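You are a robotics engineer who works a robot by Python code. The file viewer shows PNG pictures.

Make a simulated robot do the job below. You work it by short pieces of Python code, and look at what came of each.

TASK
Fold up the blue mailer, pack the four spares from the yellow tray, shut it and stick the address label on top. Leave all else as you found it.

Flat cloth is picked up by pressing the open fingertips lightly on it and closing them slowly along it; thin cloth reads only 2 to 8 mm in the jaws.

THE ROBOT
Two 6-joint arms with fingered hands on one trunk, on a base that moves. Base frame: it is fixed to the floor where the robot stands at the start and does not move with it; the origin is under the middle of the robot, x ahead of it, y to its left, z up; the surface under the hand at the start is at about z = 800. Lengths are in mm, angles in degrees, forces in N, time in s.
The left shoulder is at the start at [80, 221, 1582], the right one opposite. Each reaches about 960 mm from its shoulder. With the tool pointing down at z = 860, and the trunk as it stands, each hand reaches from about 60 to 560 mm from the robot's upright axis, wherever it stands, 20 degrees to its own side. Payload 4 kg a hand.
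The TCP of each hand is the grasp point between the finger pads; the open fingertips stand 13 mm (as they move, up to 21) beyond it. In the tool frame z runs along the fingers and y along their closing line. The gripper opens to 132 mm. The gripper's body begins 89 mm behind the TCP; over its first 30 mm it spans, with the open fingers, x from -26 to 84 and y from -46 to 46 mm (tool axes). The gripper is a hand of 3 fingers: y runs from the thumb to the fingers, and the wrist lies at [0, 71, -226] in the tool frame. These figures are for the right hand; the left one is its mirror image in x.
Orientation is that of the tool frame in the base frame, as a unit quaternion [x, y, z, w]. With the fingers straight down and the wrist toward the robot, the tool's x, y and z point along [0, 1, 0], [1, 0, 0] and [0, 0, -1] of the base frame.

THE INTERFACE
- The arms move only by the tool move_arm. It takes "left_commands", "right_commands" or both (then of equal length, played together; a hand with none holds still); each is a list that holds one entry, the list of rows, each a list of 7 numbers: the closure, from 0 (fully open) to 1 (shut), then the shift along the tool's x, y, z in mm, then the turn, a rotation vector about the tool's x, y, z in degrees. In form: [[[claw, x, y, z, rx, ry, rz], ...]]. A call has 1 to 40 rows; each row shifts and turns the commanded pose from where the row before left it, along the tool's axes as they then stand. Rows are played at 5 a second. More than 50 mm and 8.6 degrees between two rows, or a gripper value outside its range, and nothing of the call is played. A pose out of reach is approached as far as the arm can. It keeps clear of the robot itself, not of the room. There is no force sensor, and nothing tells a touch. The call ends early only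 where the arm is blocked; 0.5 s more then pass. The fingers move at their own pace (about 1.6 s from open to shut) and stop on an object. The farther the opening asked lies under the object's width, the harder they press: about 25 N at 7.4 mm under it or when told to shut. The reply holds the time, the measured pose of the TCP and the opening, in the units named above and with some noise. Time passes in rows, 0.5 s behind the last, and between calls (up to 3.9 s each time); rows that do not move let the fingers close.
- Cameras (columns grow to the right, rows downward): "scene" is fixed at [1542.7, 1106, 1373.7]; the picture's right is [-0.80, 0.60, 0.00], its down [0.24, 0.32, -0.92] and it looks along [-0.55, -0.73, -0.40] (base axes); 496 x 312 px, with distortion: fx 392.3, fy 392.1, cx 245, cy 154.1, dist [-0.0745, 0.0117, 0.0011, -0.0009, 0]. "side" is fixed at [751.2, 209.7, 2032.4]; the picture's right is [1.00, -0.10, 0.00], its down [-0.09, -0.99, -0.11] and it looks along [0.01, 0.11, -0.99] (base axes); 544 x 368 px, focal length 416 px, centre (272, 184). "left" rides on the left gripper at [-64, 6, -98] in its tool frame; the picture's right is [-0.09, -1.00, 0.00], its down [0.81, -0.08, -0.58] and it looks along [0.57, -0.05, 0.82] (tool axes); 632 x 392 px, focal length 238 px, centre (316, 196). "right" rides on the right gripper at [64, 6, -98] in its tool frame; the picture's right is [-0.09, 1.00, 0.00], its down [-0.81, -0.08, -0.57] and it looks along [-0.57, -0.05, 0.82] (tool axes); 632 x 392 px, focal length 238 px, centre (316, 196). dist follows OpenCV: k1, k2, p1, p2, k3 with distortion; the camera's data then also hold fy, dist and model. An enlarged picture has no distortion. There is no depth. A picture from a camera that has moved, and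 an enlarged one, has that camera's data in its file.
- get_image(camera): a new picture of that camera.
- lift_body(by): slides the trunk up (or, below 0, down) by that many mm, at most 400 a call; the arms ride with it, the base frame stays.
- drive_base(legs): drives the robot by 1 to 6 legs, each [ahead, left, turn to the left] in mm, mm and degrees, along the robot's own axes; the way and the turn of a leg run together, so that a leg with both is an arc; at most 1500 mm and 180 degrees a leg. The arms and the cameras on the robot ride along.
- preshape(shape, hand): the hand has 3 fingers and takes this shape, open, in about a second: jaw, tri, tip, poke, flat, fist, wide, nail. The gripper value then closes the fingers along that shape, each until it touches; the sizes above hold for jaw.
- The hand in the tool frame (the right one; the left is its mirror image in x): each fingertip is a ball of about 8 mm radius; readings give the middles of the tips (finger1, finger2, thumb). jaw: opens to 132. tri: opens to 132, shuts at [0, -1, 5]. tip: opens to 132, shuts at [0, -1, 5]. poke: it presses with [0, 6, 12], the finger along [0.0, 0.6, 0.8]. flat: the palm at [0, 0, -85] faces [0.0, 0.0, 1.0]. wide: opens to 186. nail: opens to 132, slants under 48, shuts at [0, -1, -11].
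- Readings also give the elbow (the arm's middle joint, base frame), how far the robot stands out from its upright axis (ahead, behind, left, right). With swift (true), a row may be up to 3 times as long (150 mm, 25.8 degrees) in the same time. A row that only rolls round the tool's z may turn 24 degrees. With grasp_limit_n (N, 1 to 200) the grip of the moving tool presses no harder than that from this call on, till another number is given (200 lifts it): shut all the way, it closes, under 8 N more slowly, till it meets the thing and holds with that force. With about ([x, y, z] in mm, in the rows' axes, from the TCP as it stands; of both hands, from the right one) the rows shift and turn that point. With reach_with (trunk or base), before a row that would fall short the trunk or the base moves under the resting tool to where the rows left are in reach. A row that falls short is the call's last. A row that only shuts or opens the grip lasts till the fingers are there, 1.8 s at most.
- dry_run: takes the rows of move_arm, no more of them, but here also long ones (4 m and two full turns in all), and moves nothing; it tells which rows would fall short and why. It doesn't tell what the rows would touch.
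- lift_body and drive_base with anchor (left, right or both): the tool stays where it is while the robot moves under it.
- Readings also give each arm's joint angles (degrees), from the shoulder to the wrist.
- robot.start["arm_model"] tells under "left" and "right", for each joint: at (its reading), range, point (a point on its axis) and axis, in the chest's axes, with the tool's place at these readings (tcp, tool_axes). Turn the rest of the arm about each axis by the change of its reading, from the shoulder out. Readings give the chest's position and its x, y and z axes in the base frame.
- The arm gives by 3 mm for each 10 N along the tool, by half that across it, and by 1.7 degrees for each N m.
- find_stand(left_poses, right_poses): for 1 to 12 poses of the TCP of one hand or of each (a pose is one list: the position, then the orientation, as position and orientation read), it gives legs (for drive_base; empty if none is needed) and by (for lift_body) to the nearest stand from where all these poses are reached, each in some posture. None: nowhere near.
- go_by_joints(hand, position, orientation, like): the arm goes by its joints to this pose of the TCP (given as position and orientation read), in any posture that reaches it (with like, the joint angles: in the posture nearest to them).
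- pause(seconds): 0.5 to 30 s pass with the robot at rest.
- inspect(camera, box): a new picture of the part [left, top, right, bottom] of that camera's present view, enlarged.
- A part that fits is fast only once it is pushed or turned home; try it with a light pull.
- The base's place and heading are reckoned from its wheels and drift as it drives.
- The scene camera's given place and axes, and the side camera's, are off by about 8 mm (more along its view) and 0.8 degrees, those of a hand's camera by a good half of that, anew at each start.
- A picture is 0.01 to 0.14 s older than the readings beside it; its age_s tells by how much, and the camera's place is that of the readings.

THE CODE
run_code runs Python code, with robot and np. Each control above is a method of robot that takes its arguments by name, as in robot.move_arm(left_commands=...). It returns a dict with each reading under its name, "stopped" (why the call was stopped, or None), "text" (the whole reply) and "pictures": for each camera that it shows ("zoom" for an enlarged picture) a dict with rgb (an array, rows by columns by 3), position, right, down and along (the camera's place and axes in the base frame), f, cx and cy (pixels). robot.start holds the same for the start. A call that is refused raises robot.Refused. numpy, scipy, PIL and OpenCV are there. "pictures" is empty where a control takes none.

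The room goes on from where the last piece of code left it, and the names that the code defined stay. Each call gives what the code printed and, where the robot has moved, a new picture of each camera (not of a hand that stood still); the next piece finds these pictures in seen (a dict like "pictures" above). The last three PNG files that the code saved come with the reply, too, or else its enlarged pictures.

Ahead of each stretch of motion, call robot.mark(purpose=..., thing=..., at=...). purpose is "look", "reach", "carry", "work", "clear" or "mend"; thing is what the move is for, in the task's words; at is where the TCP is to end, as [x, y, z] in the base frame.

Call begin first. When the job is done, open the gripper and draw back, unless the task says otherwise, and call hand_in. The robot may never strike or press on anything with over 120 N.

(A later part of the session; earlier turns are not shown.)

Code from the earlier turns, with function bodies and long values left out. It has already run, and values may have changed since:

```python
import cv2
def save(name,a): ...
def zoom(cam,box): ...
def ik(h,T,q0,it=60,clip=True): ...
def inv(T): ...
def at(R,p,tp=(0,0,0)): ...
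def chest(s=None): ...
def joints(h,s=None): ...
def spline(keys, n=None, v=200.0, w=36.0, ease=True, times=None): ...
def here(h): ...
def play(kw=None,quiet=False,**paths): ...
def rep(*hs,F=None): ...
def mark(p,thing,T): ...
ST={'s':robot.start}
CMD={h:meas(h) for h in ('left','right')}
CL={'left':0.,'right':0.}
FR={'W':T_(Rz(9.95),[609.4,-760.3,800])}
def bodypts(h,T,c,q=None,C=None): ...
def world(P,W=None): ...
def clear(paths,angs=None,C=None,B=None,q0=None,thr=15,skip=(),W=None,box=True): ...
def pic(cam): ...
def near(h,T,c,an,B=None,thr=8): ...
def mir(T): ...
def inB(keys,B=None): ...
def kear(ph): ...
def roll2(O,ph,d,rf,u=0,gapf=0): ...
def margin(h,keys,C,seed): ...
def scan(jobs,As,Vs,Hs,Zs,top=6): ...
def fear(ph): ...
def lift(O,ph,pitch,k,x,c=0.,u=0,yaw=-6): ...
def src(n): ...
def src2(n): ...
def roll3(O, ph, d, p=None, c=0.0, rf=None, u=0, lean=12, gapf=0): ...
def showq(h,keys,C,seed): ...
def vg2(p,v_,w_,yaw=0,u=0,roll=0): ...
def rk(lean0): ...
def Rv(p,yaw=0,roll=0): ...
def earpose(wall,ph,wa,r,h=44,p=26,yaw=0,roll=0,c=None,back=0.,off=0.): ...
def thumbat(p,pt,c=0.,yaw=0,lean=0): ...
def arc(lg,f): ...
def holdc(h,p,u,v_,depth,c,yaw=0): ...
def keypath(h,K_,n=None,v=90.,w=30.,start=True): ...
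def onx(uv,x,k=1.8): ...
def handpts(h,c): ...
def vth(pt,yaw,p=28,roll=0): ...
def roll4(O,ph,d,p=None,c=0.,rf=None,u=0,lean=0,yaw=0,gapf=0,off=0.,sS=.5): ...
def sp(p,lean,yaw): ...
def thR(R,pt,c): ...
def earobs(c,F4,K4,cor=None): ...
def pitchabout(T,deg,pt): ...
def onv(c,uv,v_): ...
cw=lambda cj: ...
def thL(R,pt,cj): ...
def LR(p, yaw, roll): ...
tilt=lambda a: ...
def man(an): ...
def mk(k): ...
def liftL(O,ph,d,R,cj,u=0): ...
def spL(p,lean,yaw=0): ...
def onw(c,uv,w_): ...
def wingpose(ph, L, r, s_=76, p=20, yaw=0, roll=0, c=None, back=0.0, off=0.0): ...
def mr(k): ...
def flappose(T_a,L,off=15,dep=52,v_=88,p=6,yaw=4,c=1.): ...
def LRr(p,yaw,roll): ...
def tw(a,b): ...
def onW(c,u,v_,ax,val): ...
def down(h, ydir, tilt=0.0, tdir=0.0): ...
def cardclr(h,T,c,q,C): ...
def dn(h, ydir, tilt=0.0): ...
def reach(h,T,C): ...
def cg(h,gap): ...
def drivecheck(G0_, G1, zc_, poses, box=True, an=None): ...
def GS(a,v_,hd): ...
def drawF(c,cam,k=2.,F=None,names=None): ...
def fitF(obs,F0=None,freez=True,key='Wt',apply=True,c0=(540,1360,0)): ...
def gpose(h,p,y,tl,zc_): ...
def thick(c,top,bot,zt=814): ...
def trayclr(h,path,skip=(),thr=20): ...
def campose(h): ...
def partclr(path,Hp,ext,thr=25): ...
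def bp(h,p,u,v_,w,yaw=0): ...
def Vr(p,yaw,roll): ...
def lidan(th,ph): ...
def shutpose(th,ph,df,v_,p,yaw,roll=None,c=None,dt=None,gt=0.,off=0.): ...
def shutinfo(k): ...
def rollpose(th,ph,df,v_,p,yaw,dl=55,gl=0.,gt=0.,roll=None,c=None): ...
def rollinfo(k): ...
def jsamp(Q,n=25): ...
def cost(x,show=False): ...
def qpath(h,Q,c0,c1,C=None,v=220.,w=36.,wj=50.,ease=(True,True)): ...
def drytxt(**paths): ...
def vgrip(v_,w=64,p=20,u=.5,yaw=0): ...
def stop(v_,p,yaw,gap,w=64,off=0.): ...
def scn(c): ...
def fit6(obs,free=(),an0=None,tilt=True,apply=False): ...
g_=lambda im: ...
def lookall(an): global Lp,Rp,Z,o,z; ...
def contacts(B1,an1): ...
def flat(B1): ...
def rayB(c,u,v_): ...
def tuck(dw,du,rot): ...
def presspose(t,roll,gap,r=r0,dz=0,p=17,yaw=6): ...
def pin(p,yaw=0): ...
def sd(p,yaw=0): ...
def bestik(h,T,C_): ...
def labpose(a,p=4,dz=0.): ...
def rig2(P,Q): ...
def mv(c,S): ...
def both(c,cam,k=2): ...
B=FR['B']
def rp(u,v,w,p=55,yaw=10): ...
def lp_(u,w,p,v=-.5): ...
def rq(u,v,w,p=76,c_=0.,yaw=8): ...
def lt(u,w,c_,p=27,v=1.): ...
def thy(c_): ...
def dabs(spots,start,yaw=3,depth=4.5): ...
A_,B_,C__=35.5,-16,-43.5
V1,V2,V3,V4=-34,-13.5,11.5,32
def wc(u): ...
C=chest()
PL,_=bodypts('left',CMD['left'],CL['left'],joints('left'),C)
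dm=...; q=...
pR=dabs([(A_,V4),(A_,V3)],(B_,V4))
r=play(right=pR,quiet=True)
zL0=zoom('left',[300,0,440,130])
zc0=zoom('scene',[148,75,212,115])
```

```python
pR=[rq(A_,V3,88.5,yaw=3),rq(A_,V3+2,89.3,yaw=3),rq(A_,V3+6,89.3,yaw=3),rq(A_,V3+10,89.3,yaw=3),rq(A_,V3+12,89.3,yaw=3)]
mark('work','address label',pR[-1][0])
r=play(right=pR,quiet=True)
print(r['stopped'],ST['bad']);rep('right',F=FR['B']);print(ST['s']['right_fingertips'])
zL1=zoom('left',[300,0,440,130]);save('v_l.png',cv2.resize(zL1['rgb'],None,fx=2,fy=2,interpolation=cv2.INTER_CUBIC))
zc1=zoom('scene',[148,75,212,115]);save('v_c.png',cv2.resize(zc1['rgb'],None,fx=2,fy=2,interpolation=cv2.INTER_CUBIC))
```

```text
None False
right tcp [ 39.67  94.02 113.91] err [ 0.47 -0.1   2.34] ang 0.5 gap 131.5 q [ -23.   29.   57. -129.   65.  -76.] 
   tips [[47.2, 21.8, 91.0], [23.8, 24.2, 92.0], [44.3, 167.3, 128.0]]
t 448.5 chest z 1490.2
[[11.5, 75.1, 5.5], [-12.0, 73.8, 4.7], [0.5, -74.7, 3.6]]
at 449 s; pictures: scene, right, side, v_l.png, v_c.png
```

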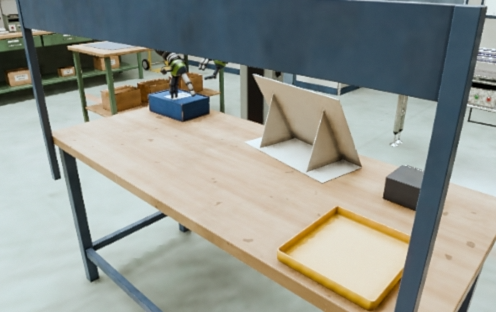

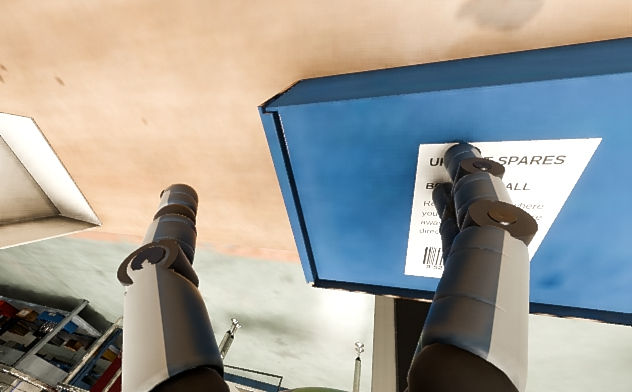

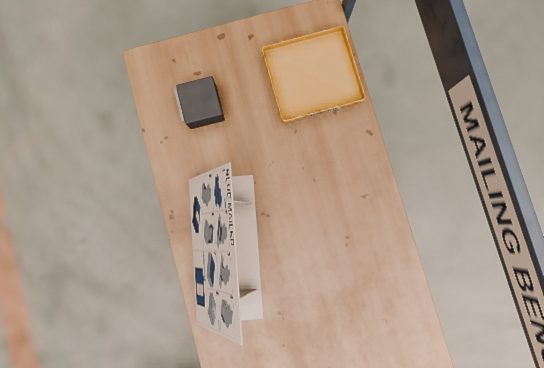

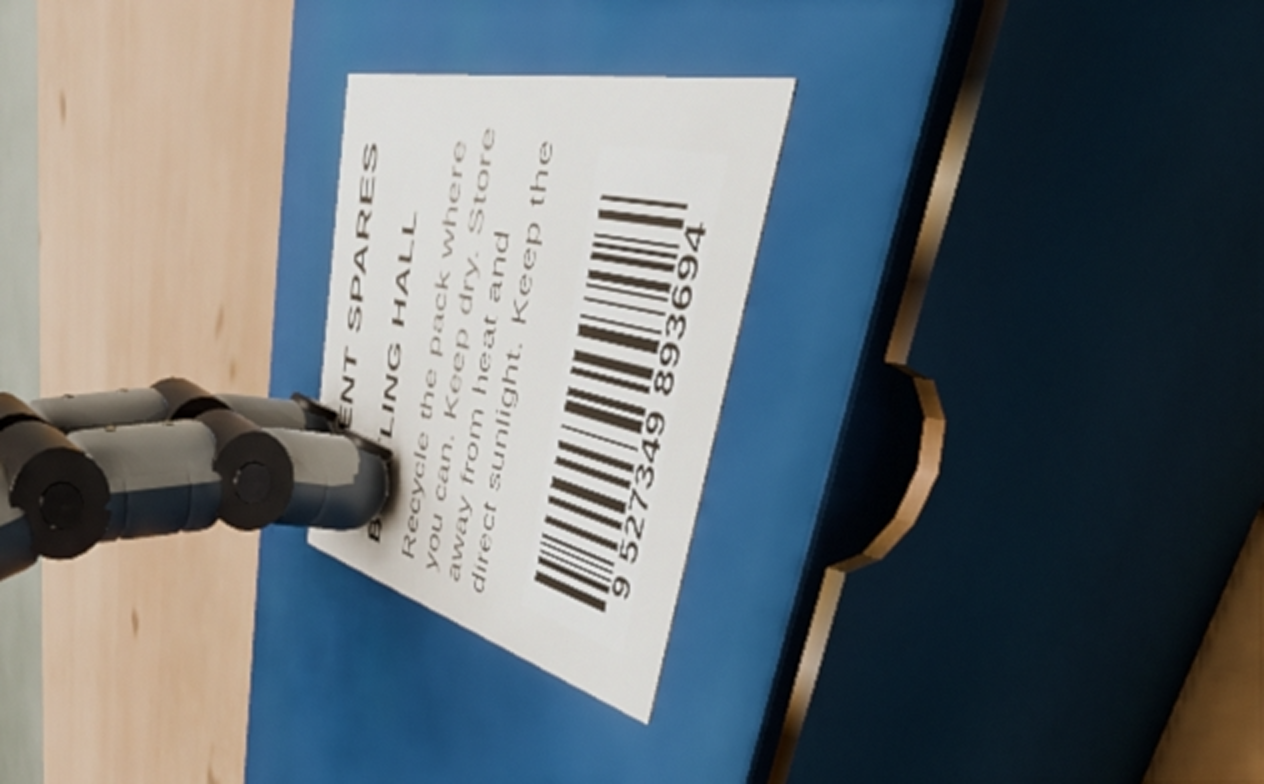

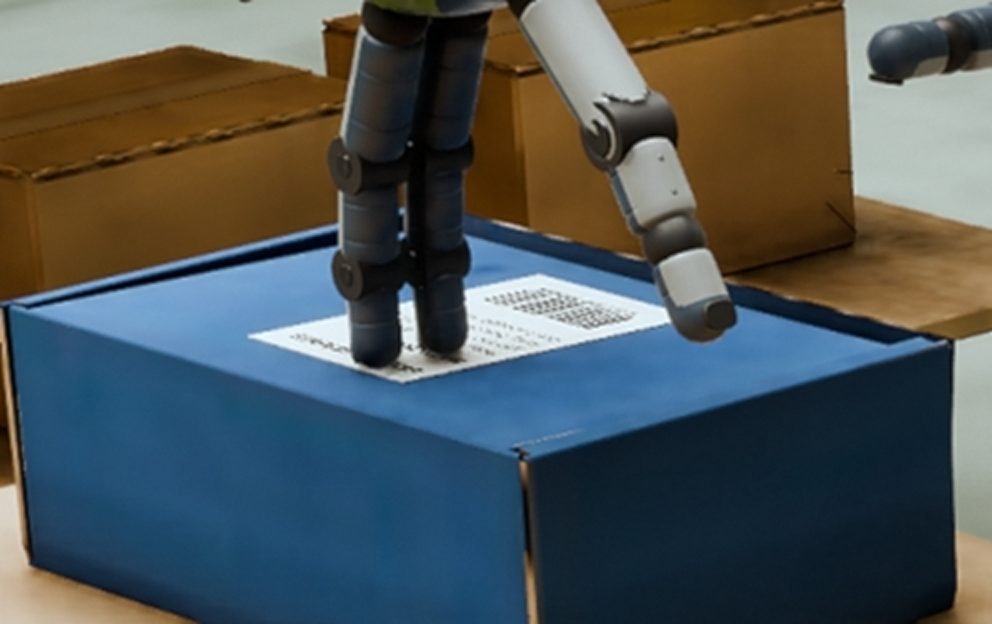

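```python
eR=rq(-95,-150,205,66,0.,8)
pR=[rq(A_,V3+12,97,yaw=3)]+spline([rq(A_,V3+12,97,yaw=3),rq(28,10,135,75,0.,4),rq(-20,-60,182,71,0.,6),eR],n=11)
eL=(B@at(pin(24),(-185,150,225),[0,0,0]),0.)
pL=spline([here('left'),eL],n=12)
print([round(c_,2) for T,c_ in pL])
clear(dict(left=pL,right=pR),thr=40)
C=chest();ql,qr=joints('left'),joints('right');dm=[]
for (Ta,ca_),(Tb,cb_) in zip(pL,pR):
    ql,_=ik('left',inv(C)@Ta,ql);qr,_=ik('right',inv(C)@Tb,qr)
    P1,_=bodypts('left',Ta,ca_,ql,C);P2,_=bodypts('right',Tb,cb_,qr,C)
    dm.append(round((np.linalg.norm(P1[:,None,:3]-P2[None,:,:3],axis=2)-P1[:,None,3]-P2[None,:,3]).min()))
print(dm,{k_:round(d.min()) for k_,d in world(P1).items()})
print(drytxt(left=pL,right=pR))
```

```text
[0.77, 0.7, 0.63, 0.55, 0.47, 0.4, 0.32, 0.24, 0.17, 0.09, 0.03, 0.0]
left n 12 max err 0.0 qmin [-41. -41. 122. -16. -76.  13.] qmax [-15. -26. 137.  -6. -71.  40.] end [-15. -41. 137.  -6. -71.  13.] maxstep 4
right n 12 max err 0.0 qmin [ -23.   -0.   57. -130.   65.  -76.] qmax [  -2.   30.  114. -118.   91.  -62.] end [  -2.   -0.  114. -118.   91.  -64.] maxstep 8
  near: r fing-K 31@0; r tip-K 28@0; r fing-L 13@0; r tip-L 6@0
[100, 106, 116, 128, 125, 120, 113, 115, 124, 139, 157, 165] {'table': 159, 'card': 393}
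every row is in reach
at 449 s; pictures: scene, side
```

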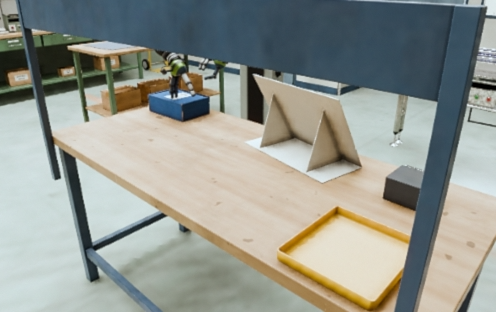

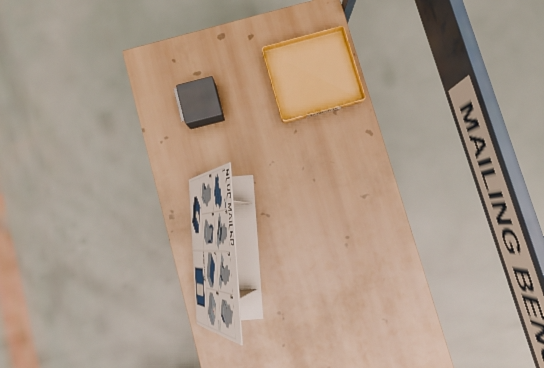

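```python
mark('clear','blue mailer',eR[0])
r=play(left=pL,right=pR,quiet=True)
print(r['stopped'],ST['bad']);rep('left','right',F=FR['B'])
zc2=zoom('scene',[142,72,218,128]);save('v_c.png',cv2.resize(zc2['rgb'],None,fx=2,fy=2,interpolation=cv2.INTER_CUBIC))
c=pic('left');save('v_l.png',cv2.resize(c['rgb'],None,fx=1.8,fy=1.8,interpolation=cv2.INTER_CUBIC))
s0=robot.start['pictures'];print(list(s0))
n1=pic('scene');n2=pic('side')
a=np.hstack([s0['scene']['rgb'],n1['rgb']]);b=np.hstack([s0['side']['rgb'],n2['rgb']])
a=np.pad(a,((0,0),(0,b.shape[1]-a.shape[1]),(0,0)));save('v_cmp.png',np.vstack([a,b]))
```

```text
None False
left tcp [-184.1   149.46  223.01] err [ 0.9  -0.54 -1.99] ang 0.3 gap 185.4 q [-16. -41. 137.  -6. -72.  14.] 
   tips [[-154.0, 136.5, 320.6], [-154.3, 161.0, 321.0], [-238.8, 150.5, 135.4]]
right tcp [-87.12 -85.23 241.81] err [-1.27 -0.36  2.6 ] ang 0.2 gap 131.6 q [  -1.   -0.  115. -118.   91.  -63.] 
   tips [[-84.5, -151.4, 206.5], [-108.3, -148.4, 207.6], [-76.7, -16.3, 268.8]]
t 451.7 chest z 1489.6
['scene', 'right', 'left', 'side']
at 452 s; pictures: scene, right, left, side, v_c.png, v_l.png, v_cmp.png
```

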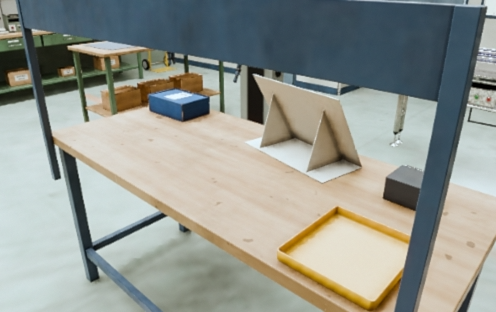

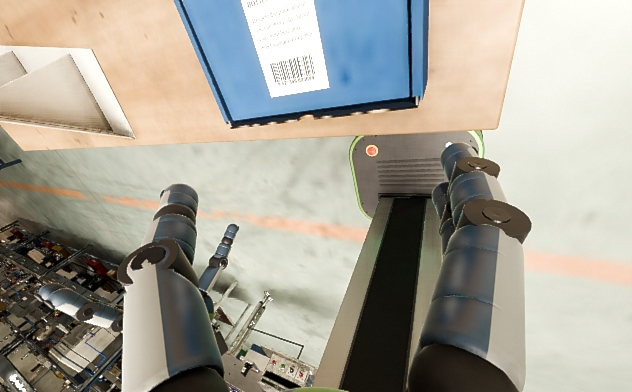

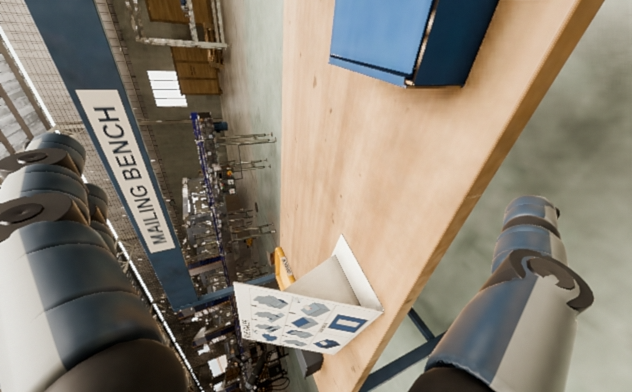

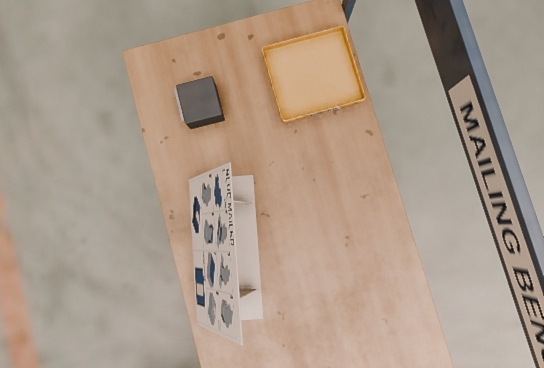

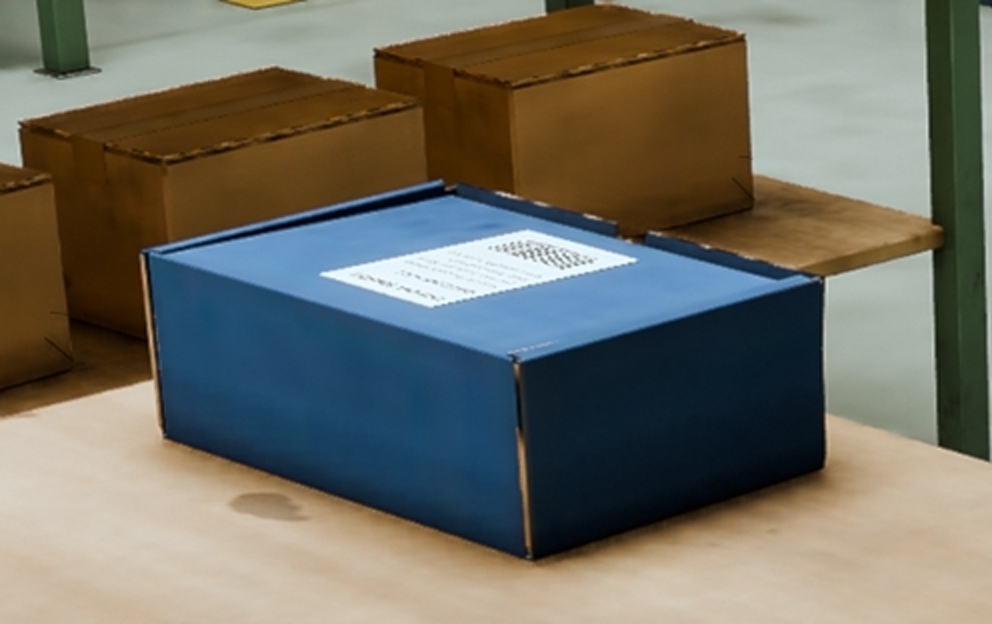

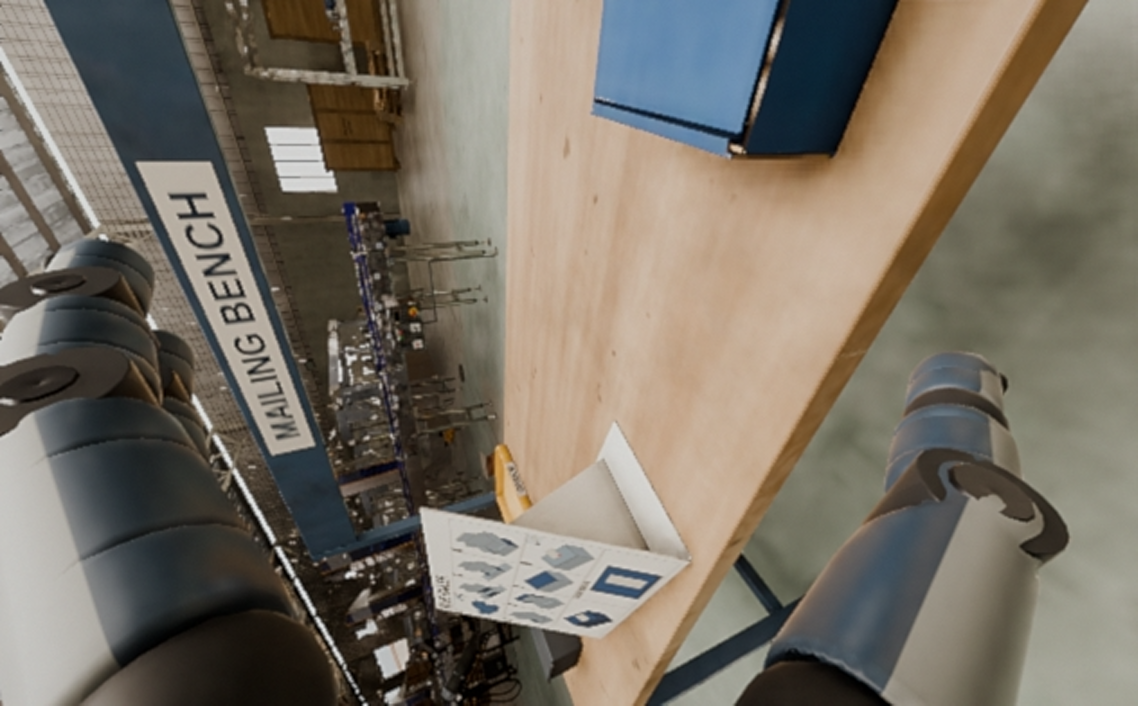

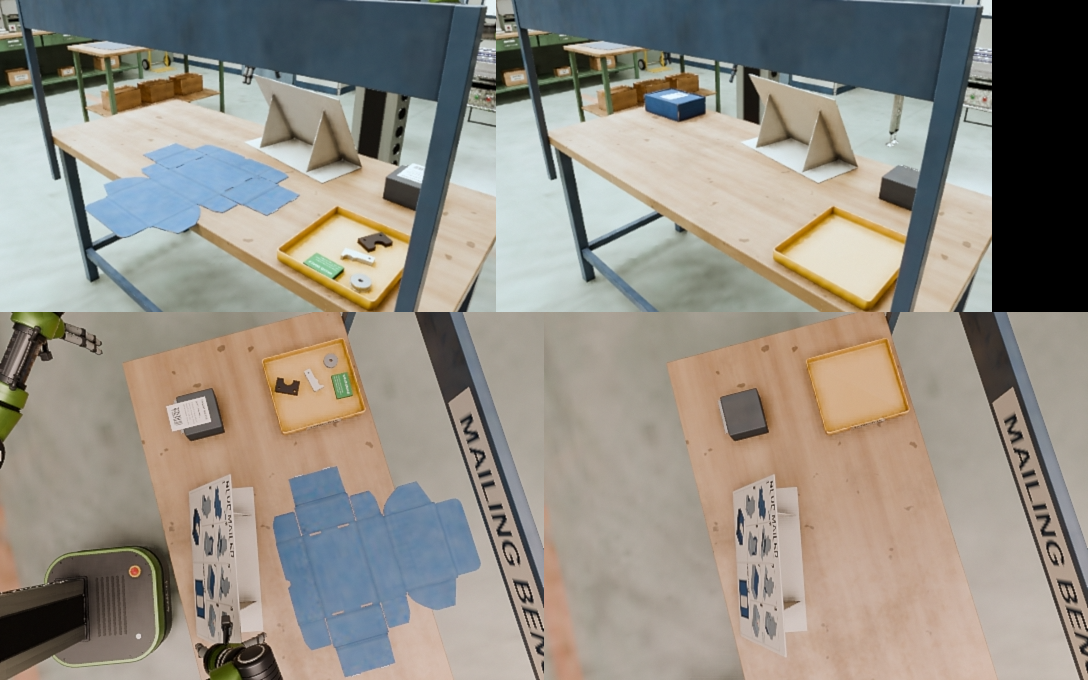

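```python
zk=zoom('side',[180,160,260,350]);save('v_card.png',cv2.resize(np.rot90(zk['rgb']),None,fx=1.6,fy=1.6,interpolation=cv2.INTER_CUBIC))
zk2=zoom('left',[290,290,390,360]);save('v_card2.png',cv2.resize(zk2['rgb'],None,fx=1.6,fy=1.6,interpolation=cv2.INTER_CUBIC))
za=zoom('left',[320,0,510,110]);zb=zoom('right',[190,0,450,150])
save('v_ab.png',np.vstack([g_(za['rgb']),g_(zb['rgb'])]))
```

```text
at 452 s; pictures: v_card.png, v_card2.png, v_ab.png
```

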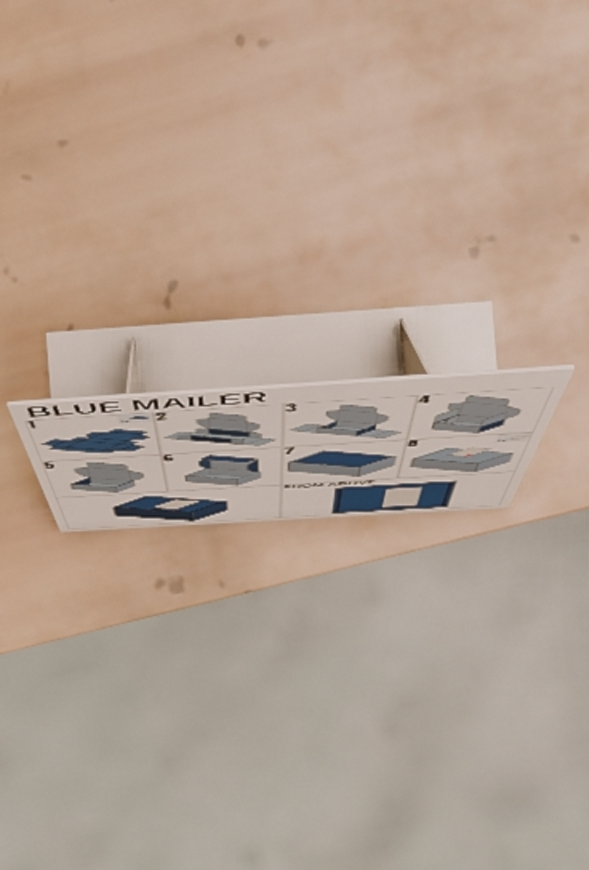

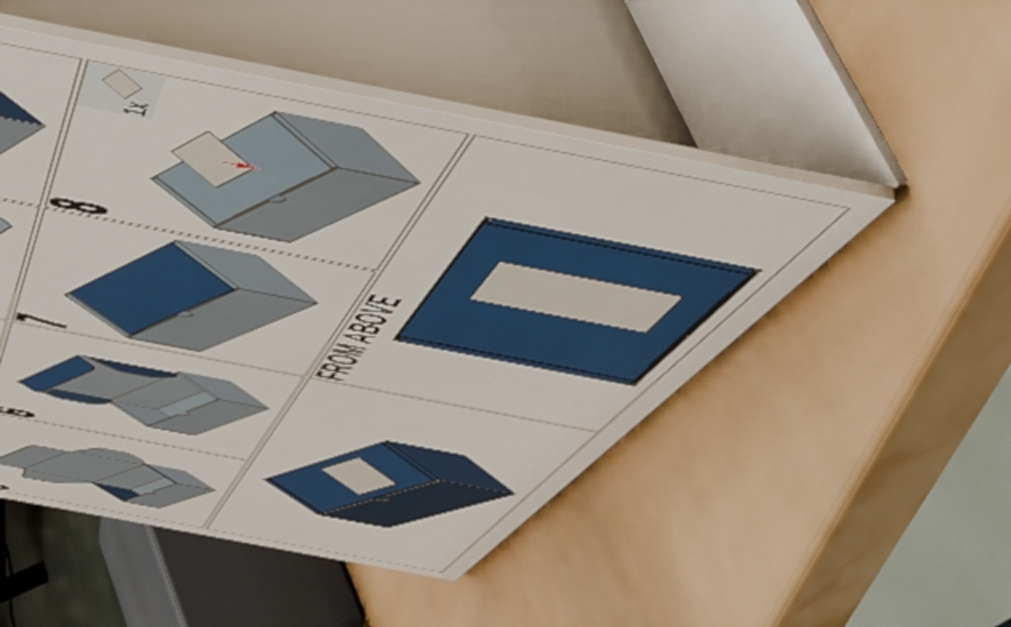

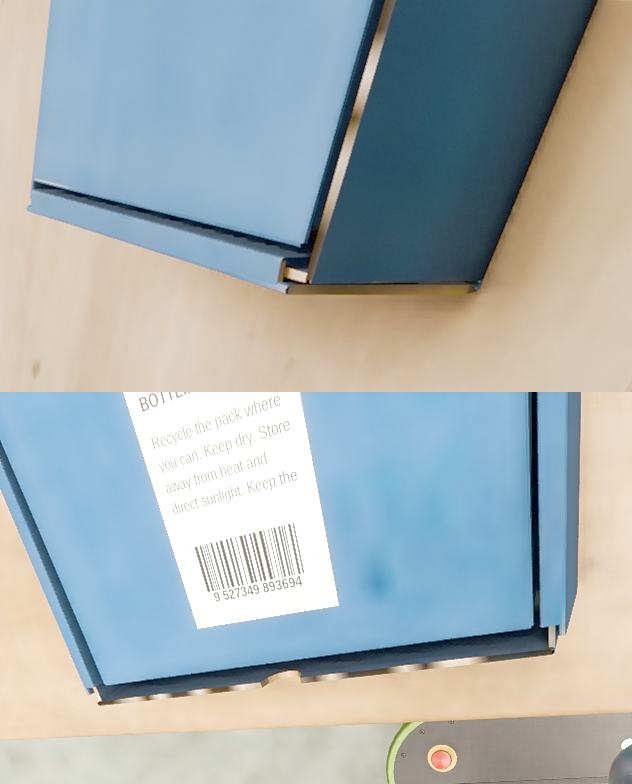

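Request:
hand_in()

```text
Handed in.
```

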